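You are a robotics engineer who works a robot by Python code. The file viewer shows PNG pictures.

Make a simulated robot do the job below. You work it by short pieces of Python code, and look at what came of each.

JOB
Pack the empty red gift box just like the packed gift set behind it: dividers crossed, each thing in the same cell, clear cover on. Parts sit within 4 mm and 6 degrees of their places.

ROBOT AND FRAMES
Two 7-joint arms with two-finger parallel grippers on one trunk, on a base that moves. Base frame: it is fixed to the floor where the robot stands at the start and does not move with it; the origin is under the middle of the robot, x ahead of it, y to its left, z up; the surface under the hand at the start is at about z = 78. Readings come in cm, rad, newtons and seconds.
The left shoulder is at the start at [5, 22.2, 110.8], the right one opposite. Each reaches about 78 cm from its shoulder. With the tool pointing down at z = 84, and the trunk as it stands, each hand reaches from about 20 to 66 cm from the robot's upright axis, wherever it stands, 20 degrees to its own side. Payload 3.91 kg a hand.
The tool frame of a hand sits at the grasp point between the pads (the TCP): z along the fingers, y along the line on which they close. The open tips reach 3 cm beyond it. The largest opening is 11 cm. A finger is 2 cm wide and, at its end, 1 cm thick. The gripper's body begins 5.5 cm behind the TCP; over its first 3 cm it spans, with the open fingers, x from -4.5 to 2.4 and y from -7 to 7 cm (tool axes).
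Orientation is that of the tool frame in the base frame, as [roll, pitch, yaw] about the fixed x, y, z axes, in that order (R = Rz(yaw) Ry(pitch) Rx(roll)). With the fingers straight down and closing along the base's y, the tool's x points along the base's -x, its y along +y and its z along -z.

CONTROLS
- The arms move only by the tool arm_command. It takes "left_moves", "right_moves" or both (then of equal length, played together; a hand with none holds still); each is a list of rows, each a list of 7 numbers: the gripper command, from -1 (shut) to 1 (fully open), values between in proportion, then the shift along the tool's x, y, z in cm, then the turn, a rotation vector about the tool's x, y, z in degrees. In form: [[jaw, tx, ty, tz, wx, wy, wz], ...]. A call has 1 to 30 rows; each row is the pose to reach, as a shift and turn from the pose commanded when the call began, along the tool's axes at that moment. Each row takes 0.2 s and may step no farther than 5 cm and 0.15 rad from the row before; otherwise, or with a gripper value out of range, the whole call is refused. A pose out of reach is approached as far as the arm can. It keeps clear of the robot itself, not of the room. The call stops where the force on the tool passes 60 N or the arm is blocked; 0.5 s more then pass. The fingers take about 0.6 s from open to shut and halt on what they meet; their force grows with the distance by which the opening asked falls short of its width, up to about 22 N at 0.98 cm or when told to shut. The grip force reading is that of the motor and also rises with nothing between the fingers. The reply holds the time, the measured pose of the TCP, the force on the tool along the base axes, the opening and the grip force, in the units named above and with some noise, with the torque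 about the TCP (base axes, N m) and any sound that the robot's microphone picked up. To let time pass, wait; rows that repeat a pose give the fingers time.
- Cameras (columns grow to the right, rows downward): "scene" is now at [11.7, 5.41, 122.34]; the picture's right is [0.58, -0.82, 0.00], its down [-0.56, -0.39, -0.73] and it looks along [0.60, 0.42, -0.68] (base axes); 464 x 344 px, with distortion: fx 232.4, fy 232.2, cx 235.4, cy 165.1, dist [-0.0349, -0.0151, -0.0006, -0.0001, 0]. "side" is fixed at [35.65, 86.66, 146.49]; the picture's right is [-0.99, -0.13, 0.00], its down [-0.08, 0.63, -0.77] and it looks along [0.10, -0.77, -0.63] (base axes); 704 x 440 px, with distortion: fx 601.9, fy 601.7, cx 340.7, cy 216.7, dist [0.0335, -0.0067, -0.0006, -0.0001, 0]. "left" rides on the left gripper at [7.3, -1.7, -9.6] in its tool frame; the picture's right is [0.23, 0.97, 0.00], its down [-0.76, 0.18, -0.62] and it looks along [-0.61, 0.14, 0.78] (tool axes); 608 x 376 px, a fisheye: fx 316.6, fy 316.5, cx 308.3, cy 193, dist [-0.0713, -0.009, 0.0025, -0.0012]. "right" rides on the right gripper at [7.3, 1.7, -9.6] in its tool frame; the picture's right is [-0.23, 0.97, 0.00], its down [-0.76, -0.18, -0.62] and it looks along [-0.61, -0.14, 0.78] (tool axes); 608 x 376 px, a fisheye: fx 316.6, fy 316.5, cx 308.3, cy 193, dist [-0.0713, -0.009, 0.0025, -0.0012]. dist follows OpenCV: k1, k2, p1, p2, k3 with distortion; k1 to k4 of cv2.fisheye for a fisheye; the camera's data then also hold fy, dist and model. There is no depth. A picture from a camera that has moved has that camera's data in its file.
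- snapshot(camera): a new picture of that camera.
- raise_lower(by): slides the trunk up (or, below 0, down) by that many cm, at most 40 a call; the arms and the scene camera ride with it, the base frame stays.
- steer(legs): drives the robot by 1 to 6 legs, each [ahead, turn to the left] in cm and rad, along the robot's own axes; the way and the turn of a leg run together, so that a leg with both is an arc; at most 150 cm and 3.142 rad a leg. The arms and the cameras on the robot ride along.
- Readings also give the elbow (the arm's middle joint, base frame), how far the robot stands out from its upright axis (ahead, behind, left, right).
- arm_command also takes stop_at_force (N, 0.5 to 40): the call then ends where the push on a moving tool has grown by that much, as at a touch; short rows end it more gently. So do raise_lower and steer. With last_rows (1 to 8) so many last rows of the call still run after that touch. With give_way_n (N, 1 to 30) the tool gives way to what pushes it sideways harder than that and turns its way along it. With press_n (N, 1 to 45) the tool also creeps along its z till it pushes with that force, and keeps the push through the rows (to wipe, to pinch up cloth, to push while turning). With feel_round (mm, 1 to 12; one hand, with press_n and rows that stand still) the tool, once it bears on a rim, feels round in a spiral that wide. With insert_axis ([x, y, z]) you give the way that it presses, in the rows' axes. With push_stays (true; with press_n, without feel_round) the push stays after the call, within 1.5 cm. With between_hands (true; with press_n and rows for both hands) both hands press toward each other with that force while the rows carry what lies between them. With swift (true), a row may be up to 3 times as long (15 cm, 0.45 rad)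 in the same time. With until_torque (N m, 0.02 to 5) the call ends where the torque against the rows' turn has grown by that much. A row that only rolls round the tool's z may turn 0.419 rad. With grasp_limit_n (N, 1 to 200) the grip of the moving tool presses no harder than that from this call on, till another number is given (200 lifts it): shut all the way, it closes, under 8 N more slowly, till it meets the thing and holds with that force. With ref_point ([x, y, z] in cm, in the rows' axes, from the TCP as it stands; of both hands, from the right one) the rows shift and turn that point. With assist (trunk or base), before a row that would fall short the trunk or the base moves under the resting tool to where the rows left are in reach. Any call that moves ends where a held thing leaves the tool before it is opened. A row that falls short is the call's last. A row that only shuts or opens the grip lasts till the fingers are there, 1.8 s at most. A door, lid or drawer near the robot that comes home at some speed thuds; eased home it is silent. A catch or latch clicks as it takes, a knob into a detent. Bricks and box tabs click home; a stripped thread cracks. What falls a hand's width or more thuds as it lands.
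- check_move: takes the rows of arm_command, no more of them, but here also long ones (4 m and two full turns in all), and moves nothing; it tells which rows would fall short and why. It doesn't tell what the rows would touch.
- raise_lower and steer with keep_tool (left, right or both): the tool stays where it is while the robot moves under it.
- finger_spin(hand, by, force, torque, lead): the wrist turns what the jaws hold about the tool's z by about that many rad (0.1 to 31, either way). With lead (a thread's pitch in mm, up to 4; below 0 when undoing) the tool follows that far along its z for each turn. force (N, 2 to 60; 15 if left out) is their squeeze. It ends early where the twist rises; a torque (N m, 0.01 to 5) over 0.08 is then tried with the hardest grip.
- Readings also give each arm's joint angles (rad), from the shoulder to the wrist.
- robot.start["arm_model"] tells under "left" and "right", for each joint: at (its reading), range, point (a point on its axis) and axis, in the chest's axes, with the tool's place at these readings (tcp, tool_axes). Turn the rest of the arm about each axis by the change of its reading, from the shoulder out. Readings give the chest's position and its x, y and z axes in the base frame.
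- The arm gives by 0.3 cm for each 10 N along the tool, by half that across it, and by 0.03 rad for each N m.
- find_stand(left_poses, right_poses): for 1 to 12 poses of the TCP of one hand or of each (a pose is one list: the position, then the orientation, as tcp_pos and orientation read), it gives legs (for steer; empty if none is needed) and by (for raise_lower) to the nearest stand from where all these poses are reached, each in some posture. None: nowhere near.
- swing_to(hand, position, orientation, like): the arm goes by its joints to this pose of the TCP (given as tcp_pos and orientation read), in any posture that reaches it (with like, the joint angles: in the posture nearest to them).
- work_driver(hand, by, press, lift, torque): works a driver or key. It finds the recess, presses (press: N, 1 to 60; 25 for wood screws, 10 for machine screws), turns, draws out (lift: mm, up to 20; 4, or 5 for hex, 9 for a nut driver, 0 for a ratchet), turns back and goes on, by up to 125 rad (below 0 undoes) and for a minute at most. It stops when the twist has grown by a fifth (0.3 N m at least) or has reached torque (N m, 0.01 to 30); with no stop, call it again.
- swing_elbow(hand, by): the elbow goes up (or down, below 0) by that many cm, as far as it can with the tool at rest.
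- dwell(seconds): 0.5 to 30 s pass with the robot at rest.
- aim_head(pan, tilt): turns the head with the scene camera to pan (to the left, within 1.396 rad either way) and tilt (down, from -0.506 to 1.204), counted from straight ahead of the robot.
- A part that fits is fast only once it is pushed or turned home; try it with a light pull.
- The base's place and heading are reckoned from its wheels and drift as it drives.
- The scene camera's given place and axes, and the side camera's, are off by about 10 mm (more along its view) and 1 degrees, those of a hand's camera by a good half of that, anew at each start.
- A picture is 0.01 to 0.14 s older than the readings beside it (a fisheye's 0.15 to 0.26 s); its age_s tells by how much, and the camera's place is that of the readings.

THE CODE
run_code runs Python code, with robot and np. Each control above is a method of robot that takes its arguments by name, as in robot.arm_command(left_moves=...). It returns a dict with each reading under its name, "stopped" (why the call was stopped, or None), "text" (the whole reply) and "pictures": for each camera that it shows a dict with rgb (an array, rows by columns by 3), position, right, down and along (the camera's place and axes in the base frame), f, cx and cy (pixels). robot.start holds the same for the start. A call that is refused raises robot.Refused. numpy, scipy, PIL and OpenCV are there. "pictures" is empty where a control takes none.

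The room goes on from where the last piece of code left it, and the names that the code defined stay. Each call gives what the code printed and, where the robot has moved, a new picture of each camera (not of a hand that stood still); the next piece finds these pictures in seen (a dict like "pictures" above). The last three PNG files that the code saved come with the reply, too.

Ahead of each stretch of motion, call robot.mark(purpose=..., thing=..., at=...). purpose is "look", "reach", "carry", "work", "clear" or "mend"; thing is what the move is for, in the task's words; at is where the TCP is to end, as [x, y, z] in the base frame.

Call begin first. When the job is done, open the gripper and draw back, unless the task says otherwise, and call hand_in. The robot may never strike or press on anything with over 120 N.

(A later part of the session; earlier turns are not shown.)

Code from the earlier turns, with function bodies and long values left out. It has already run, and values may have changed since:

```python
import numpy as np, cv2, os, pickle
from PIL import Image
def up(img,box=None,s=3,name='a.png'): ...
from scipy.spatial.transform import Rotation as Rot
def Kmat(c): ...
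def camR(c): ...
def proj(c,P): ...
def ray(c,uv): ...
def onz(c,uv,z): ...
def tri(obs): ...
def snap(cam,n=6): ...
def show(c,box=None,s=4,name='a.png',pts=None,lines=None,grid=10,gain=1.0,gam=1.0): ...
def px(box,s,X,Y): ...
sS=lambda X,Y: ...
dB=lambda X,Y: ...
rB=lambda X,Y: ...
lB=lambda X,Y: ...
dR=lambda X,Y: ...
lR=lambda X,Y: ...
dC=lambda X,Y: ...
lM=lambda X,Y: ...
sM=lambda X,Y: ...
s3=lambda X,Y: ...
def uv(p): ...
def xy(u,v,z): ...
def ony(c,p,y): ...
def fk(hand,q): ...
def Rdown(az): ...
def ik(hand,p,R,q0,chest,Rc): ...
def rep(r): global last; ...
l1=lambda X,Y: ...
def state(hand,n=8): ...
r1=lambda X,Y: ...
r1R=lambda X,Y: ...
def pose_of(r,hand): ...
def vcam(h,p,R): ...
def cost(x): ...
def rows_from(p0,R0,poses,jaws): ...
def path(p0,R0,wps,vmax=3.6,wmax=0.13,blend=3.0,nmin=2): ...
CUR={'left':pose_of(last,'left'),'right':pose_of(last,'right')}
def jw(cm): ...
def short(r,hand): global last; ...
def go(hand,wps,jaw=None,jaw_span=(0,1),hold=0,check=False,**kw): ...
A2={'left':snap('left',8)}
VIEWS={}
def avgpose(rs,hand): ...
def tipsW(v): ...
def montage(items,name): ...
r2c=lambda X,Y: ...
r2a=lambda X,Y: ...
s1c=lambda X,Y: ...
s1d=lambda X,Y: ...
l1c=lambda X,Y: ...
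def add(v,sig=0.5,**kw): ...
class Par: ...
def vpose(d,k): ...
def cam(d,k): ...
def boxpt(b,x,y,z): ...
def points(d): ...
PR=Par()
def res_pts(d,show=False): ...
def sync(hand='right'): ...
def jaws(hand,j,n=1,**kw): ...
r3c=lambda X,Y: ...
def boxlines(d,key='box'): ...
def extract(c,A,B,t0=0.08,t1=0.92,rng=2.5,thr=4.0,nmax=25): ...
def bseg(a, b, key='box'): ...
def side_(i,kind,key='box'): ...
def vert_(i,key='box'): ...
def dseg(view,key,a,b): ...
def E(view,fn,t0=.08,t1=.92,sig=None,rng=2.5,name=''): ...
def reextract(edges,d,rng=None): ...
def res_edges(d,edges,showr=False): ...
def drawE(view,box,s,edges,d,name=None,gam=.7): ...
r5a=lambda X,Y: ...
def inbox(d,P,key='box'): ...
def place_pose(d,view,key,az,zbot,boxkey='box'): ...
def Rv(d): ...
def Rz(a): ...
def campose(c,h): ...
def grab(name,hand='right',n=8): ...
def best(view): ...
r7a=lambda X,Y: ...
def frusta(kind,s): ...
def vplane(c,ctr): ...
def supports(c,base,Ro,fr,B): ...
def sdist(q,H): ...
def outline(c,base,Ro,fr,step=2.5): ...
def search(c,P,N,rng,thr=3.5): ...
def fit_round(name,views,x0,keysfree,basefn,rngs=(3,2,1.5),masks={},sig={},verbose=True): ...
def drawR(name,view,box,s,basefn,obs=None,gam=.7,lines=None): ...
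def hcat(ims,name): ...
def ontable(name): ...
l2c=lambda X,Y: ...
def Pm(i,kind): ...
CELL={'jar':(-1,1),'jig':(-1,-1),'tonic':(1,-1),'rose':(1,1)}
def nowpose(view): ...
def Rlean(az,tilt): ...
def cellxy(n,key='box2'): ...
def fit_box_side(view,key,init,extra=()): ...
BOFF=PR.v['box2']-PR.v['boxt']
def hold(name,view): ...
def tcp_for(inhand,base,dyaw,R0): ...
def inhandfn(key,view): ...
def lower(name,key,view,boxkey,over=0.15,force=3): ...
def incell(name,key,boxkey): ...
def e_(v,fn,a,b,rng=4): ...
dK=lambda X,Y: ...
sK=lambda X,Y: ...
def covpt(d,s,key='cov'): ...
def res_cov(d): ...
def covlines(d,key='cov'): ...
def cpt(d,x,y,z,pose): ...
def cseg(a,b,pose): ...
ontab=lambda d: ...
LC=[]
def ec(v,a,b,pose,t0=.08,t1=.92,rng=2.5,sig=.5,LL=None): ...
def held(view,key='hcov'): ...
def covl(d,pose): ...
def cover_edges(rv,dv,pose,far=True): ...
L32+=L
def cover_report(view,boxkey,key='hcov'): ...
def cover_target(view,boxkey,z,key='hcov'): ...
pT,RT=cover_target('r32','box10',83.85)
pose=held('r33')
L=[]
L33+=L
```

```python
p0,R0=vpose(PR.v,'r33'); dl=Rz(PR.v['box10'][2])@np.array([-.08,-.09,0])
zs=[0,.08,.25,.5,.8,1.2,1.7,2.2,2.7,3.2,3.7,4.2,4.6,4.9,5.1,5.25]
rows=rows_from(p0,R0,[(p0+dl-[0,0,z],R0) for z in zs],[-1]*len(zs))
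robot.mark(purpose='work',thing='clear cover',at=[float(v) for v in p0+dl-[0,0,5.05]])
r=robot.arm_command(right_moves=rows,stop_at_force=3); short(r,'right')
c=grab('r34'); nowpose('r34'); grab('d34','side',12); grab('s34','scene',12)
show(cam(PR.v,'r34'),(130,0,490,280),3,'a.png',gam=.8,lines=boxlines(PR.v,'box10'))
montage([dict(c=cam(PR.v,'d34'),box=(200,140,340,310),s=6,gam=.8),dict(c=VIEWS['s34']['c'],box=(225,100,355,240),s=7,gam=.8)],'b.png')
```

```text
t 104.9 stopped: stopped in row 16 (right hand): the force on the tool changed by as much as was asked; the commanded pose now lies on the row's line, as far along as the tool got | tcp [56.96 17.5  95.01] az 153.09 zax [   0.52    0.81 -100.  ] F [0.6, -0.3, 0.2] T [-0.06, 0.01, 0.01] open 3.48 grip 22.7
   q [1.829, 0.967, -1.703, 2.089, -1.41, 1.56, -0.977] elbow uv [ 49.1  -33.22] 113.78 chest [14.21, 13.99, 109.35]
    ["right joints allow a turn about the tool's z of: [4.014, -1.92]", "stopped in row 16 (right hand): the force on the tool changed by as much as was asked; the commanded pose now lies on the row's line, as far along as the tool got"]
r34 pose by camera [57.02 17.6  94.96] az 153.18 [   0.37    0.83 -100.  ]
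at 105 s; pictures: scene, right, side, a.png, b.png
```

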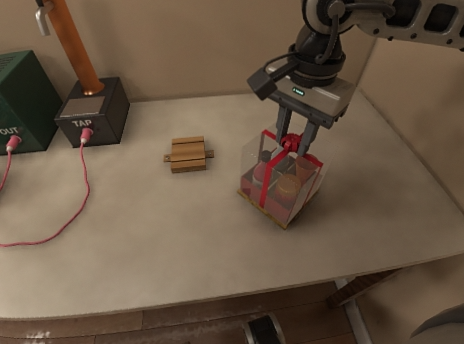

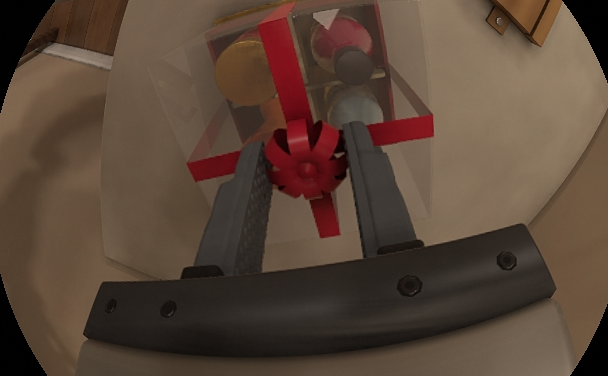

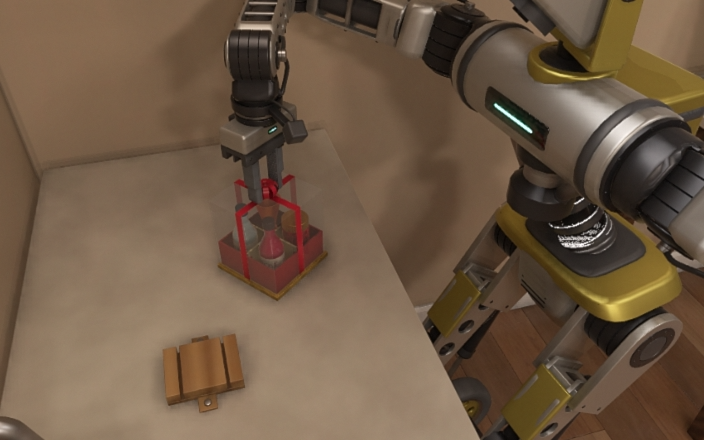

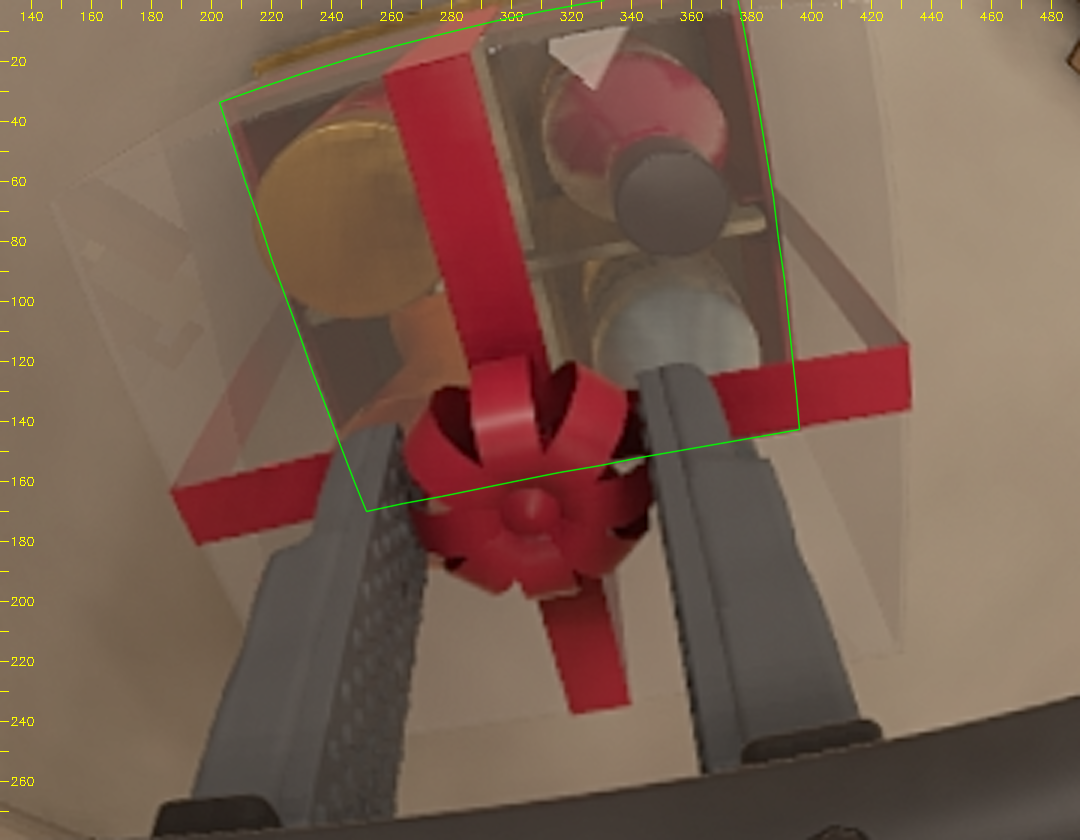

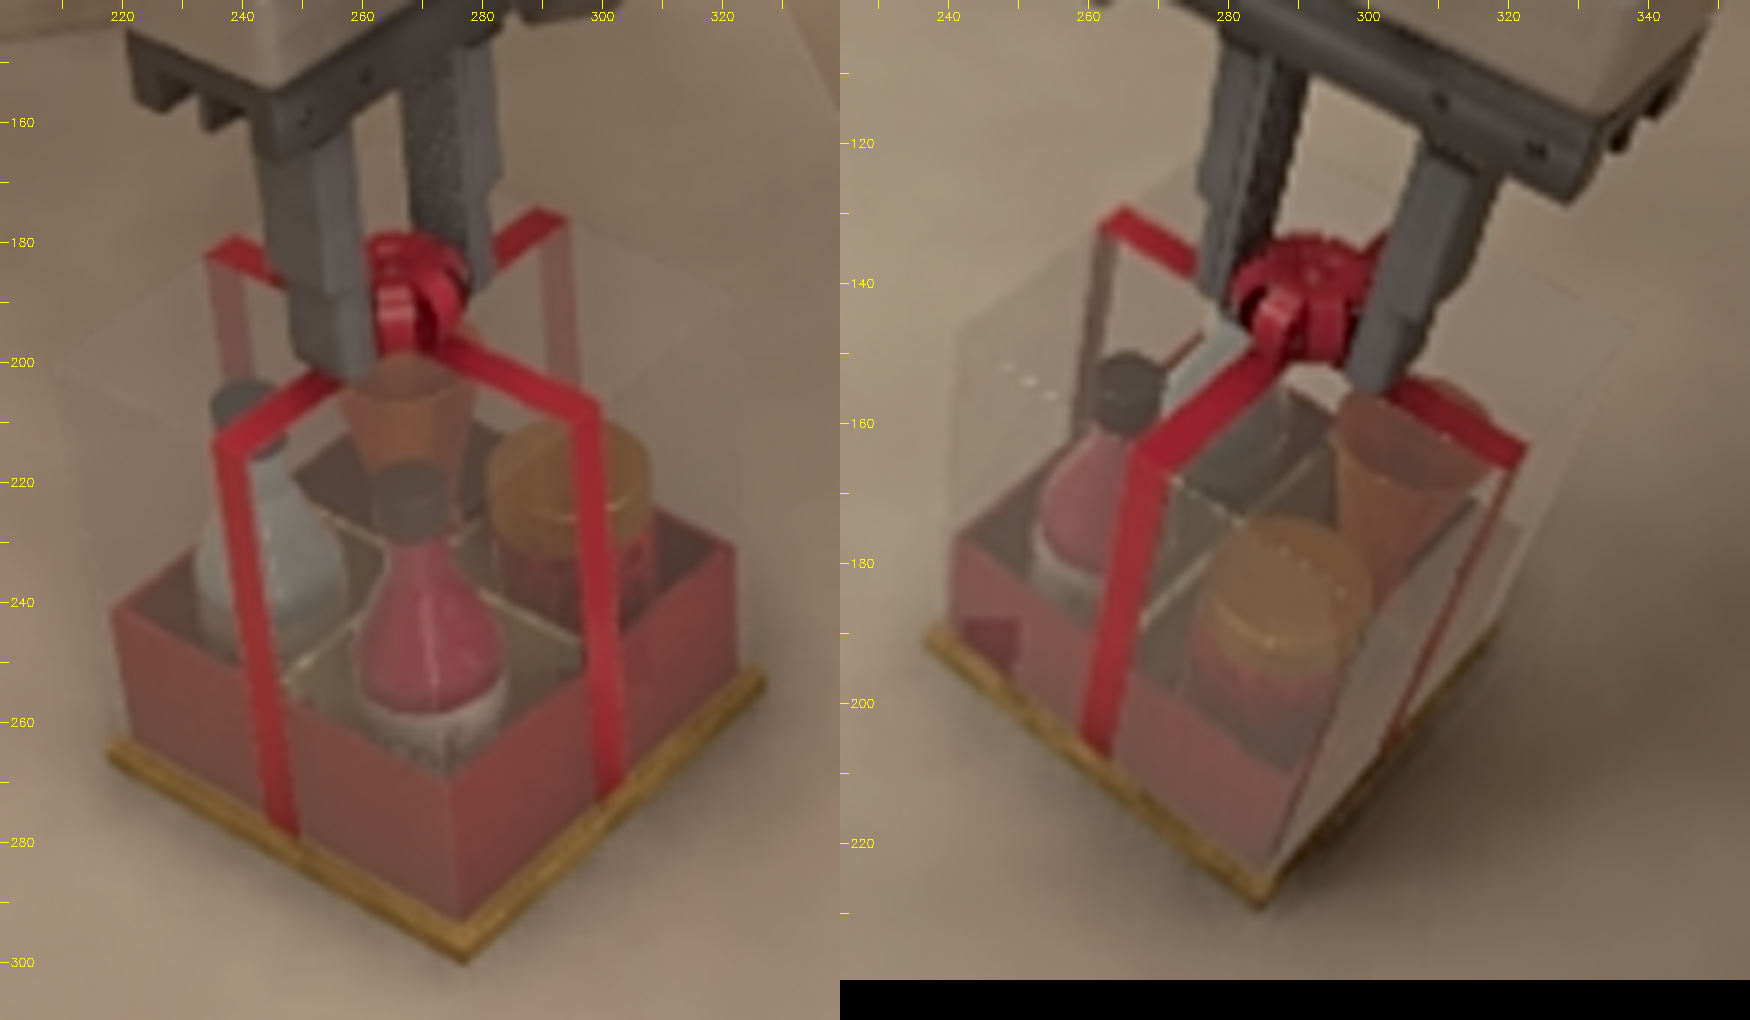

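```python
fit_box_side('d34','box11','box10'); PR.v['box11']=PR.v['box11']+BOFF
L34=cover_edges('r34','d34',held('r34')); PR.add('e_r34',np.zeros(6),[.1]*3+[.2]*3)
for _ in range(2):
    reextract(L34,PR.v); PR.solve(lambda d:res_edges(d,L34),keys=['e_r34'],verbose=_==1)
o,R=cover_report('r34','box11'); print('plinth top',PR.v['bdim'][3])
assert inbox(PR.v,o,'box11')[0][2]<PR.v['bdim'][3]+.2
p0,R0=vpose(PR.v,'r34'); CUR['right']=(p0,R0)
end=np.array([p0[0]-2,p0[1]+5,107.0])
robot.mark(purpose='clear',thing='clear cover',at=[float(v) for v in end])
r=jaws('right',jw(6.5),2)
r=go('right',[(p0+[0,0,6],R0),(end,R0)],jaw=1.0,jaw_span=(.2,.9),blend=3,vmax=3.0)
c=grab('r35'); nowpose('r35'); grab('d35','side',16); grab('s35','scene',16)
montage([dict(c=VIEWS['d35']['c'],box=(200,160,340,310),s=6,gam=.8),dict(c=VIEWS['s35']['c'],box=(225,110,355,240),s=7,gam=.8)],'a.png')
show(cam(PR.v,'r35'),(150,0,400,200),5,'b.png',gam=.8,lines=boxlines(PR.v,'box11'))
```

```text
box11 [56.91 17.65 62.84] +- [0.02 0.02 0.3 ]
rms 0.72 370
  e_r34 [ 0.02 -0.    0.04  0.05  0.29 -0.07] +- [0.03 0.07 0.06 0.16 0.14 0.19]
cover foot in box [ 0.03 -0.    0.9 ] rot [ 0.6  -0.26 -0.01]
plinth top 0.7722100431238392
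t 105.6 stopped: None | tcp [56.96 17.51 95.01] az 153.09 zax [   0.52    0.81 -100.  ] F [0.3, -1.0, -0.2] T [-0.03, -0.02, -0.01] open 6.45 grip 0.1
   q [1.829, 0.967, -1.703, 2.089, -1.41, 1.56, -0.977] elbow uv [ 49.1  -33.22] 113.78 chest [14.21, 13.99, 109.35]
    ["right joints allow a turn about the tool's z of: [4.014, -1.92]"]
t 107.5 stopped: None | tcp [ 54.79  22.43 106.97] az 153.15 zax [  1.15   0.94 -99.99] F [0.6, -0.7, 0.0] T [-0.01, -0.03, 0.0] open 10.97 grip 0.0
   q [2.019, 0.735, -1.557, 1.88, -1.166, 1.754, -0.904] elbow uv [ 51.52 -28.07] 119.62 chest [14.16, 13.93, 109.54]
    ["right joints allow a turn about the tool's z of: [4.363, -2.094]"]
r35 pose by camera [ 54.85  22.51 106.96] az 153.20 [  0.96   1.06 -99.99]
at 107 s; pictures: scene, right, side, a.png, b.png
```

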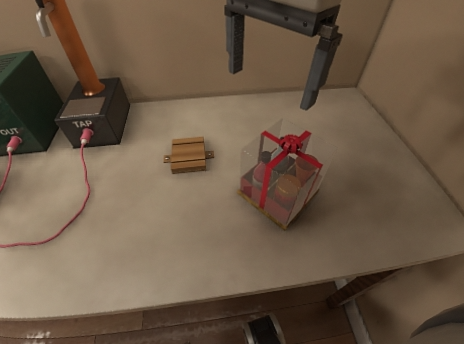

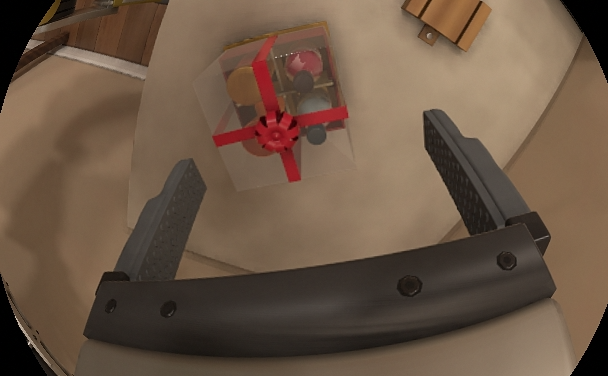

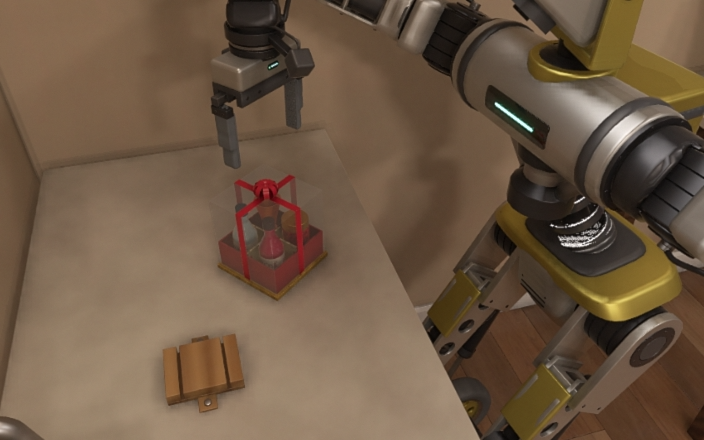

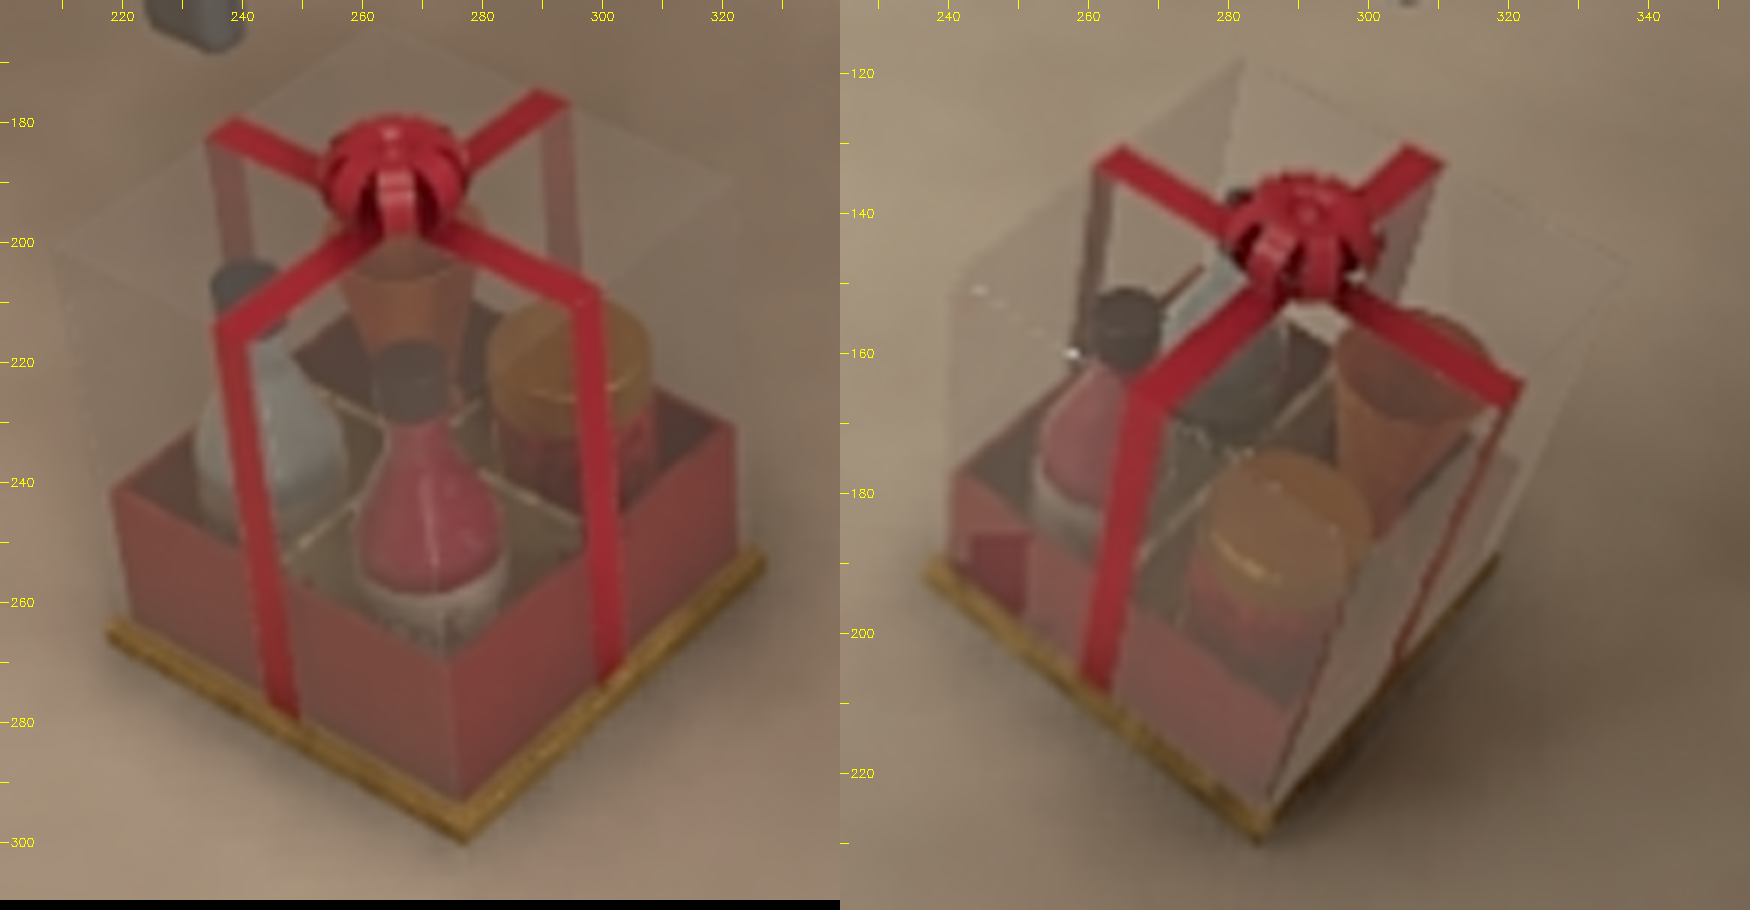

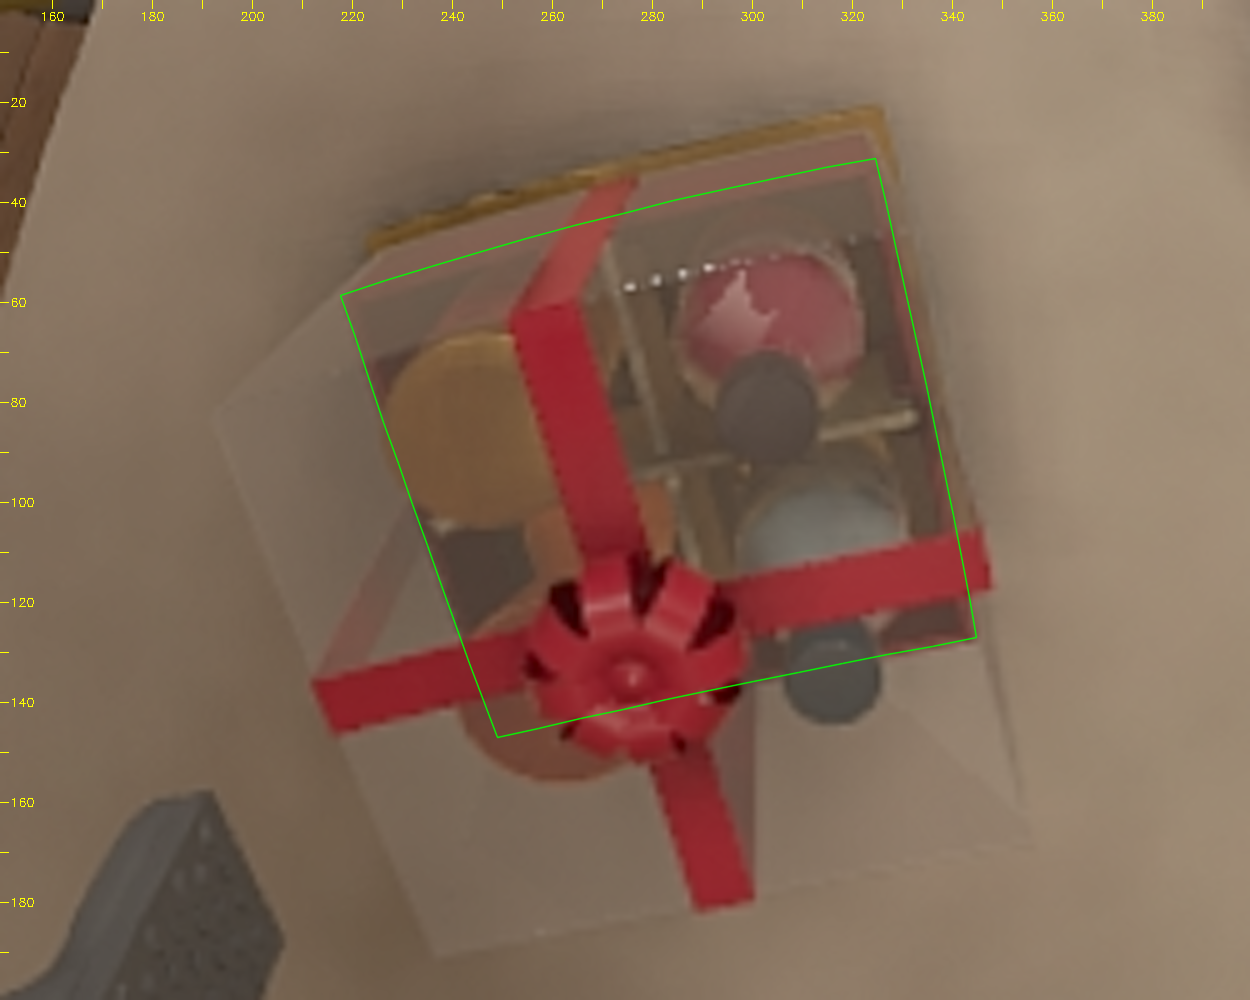

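```python
fit_box_side('d35','box12','box11'); PR.v['box12']=PR.v['box12']+BOFF
PR.add('fcov',[0,0,.77,0,0,0],[.5,.5,.5,2,2,2])
pose=lambda d:(boxpt(d['box12'],d['fcov'][0],d['fcov'][1],d['z0'][0]+d['fcov'][2]),Rz(d['box12'][2])@Rv(d['fcov'][3:]))
L=[]; e_('r35',side_(3,'pb','box12'),.05,.95,2); e_('r35',side_(1,'o','box12'),.85,.97,2); e_('r35',side_(2,'o','box12'),.3,.7,2); e_('r35',side_(0,'o','box12'),.5,.7,2); e_('r35',side_(3,'w','box12'),.05,.4,2)
L+=[e for e in cover_edges('r35','d35',pose) if not(e['v']=='r35' and e['name'].startswith('(1, ') and e['name'].endswith('0)'))]
PR.add('e_r35',np.zeros(6),[.1]*3+[.15]*3)
for _ in range(3):
    reextract(L,PR.v); PR.solve(lambda d:res_edges(d,L),keys=['fcov','e_r35'],verbose=_==2)
MK={'rose':{'d35':lambda P:P[:,1]<228,'r35':lambda P:P[:,1]>84},'tonic':{'d35':lambda P:P[:,1]<208,'r35':lambda P:P[:,1]>131},'jar':{'d35':lambda P:(P[:,1]<232)&((P[:,0]<292)|(P[:,0]>303)),'r35':lambda P:(P[:,0]<254)&(P[:,1]>76)},'jig':{'d35':lambda P:(P[:,1]>206)&(P[:,1]<216),'r35':lambda P:(P[:,1]>141)&(P[:,0]<264)}}
for n in CELL:
    x=PR.v['f_'+n].copy(); PR.add('z_'+n,np.r_[x[:2],.1,0,0],[1,1,.08,.02,.02])
    fit_round(n,['d35','r35'],None,['z_'+n],incell(n,'z_'+n,'box12'),sig={'r35':.7,'d35':.4},masks=MK[n],rngs=(2,1.5),verbose=False)
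    print(n,PR.v['z_'+n][:3],'off mm %.1f'%(10*np.linalg.norm(PR.v['z_'+n][:2]-np.array(CELL[n])*2.88)))
c=snap('left',4); Image.fromarray(np.hstack([A2['left']['rgb'],c['rgb']])).save('a.png')
```

```text
box12 [56.91 17.66 62.86] +- [0.02 0.02 0.3 ]
rms 0.89 319
  fcov [ 0.   -0.03  0.8   0.38 -0.12 -0.03] +- [0.04 0.04 0.04 0.17 0.16 0.14]
  e_r35 [ 0.04  0.03 -0.11 -0.05  0.04 -0.17] +- [0.04 0.05 0.04 0.12 0.09 0.13]
jar [-2.91  2.74  0.18] off mm 1.5
jig [-2.85 -2.82  0.1 ] off mm 0.7
tonic [ 2.87 -2.88  0.14] off mm 0.1
rose [2.94 2.63 0.1 ] off mm 2.6
at 107 s; pictures: a.png
```

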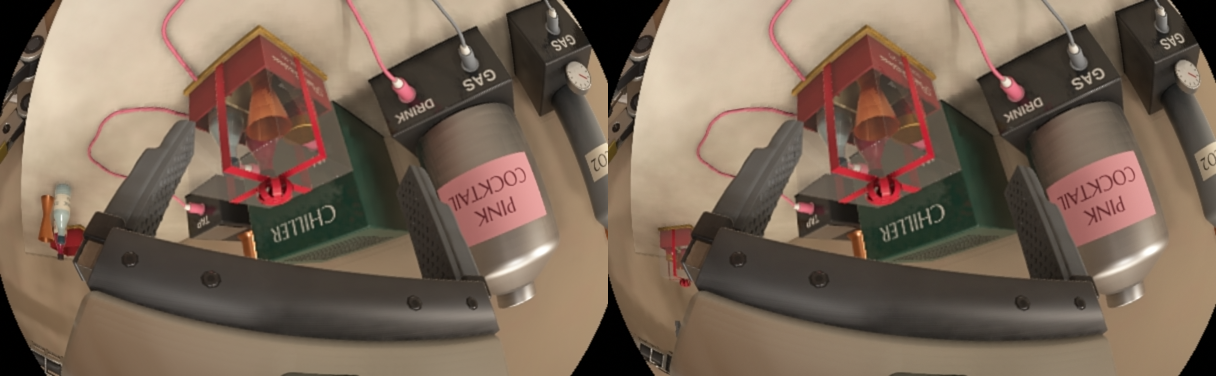

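Request:
hand_in()

```text
Handed in.
```

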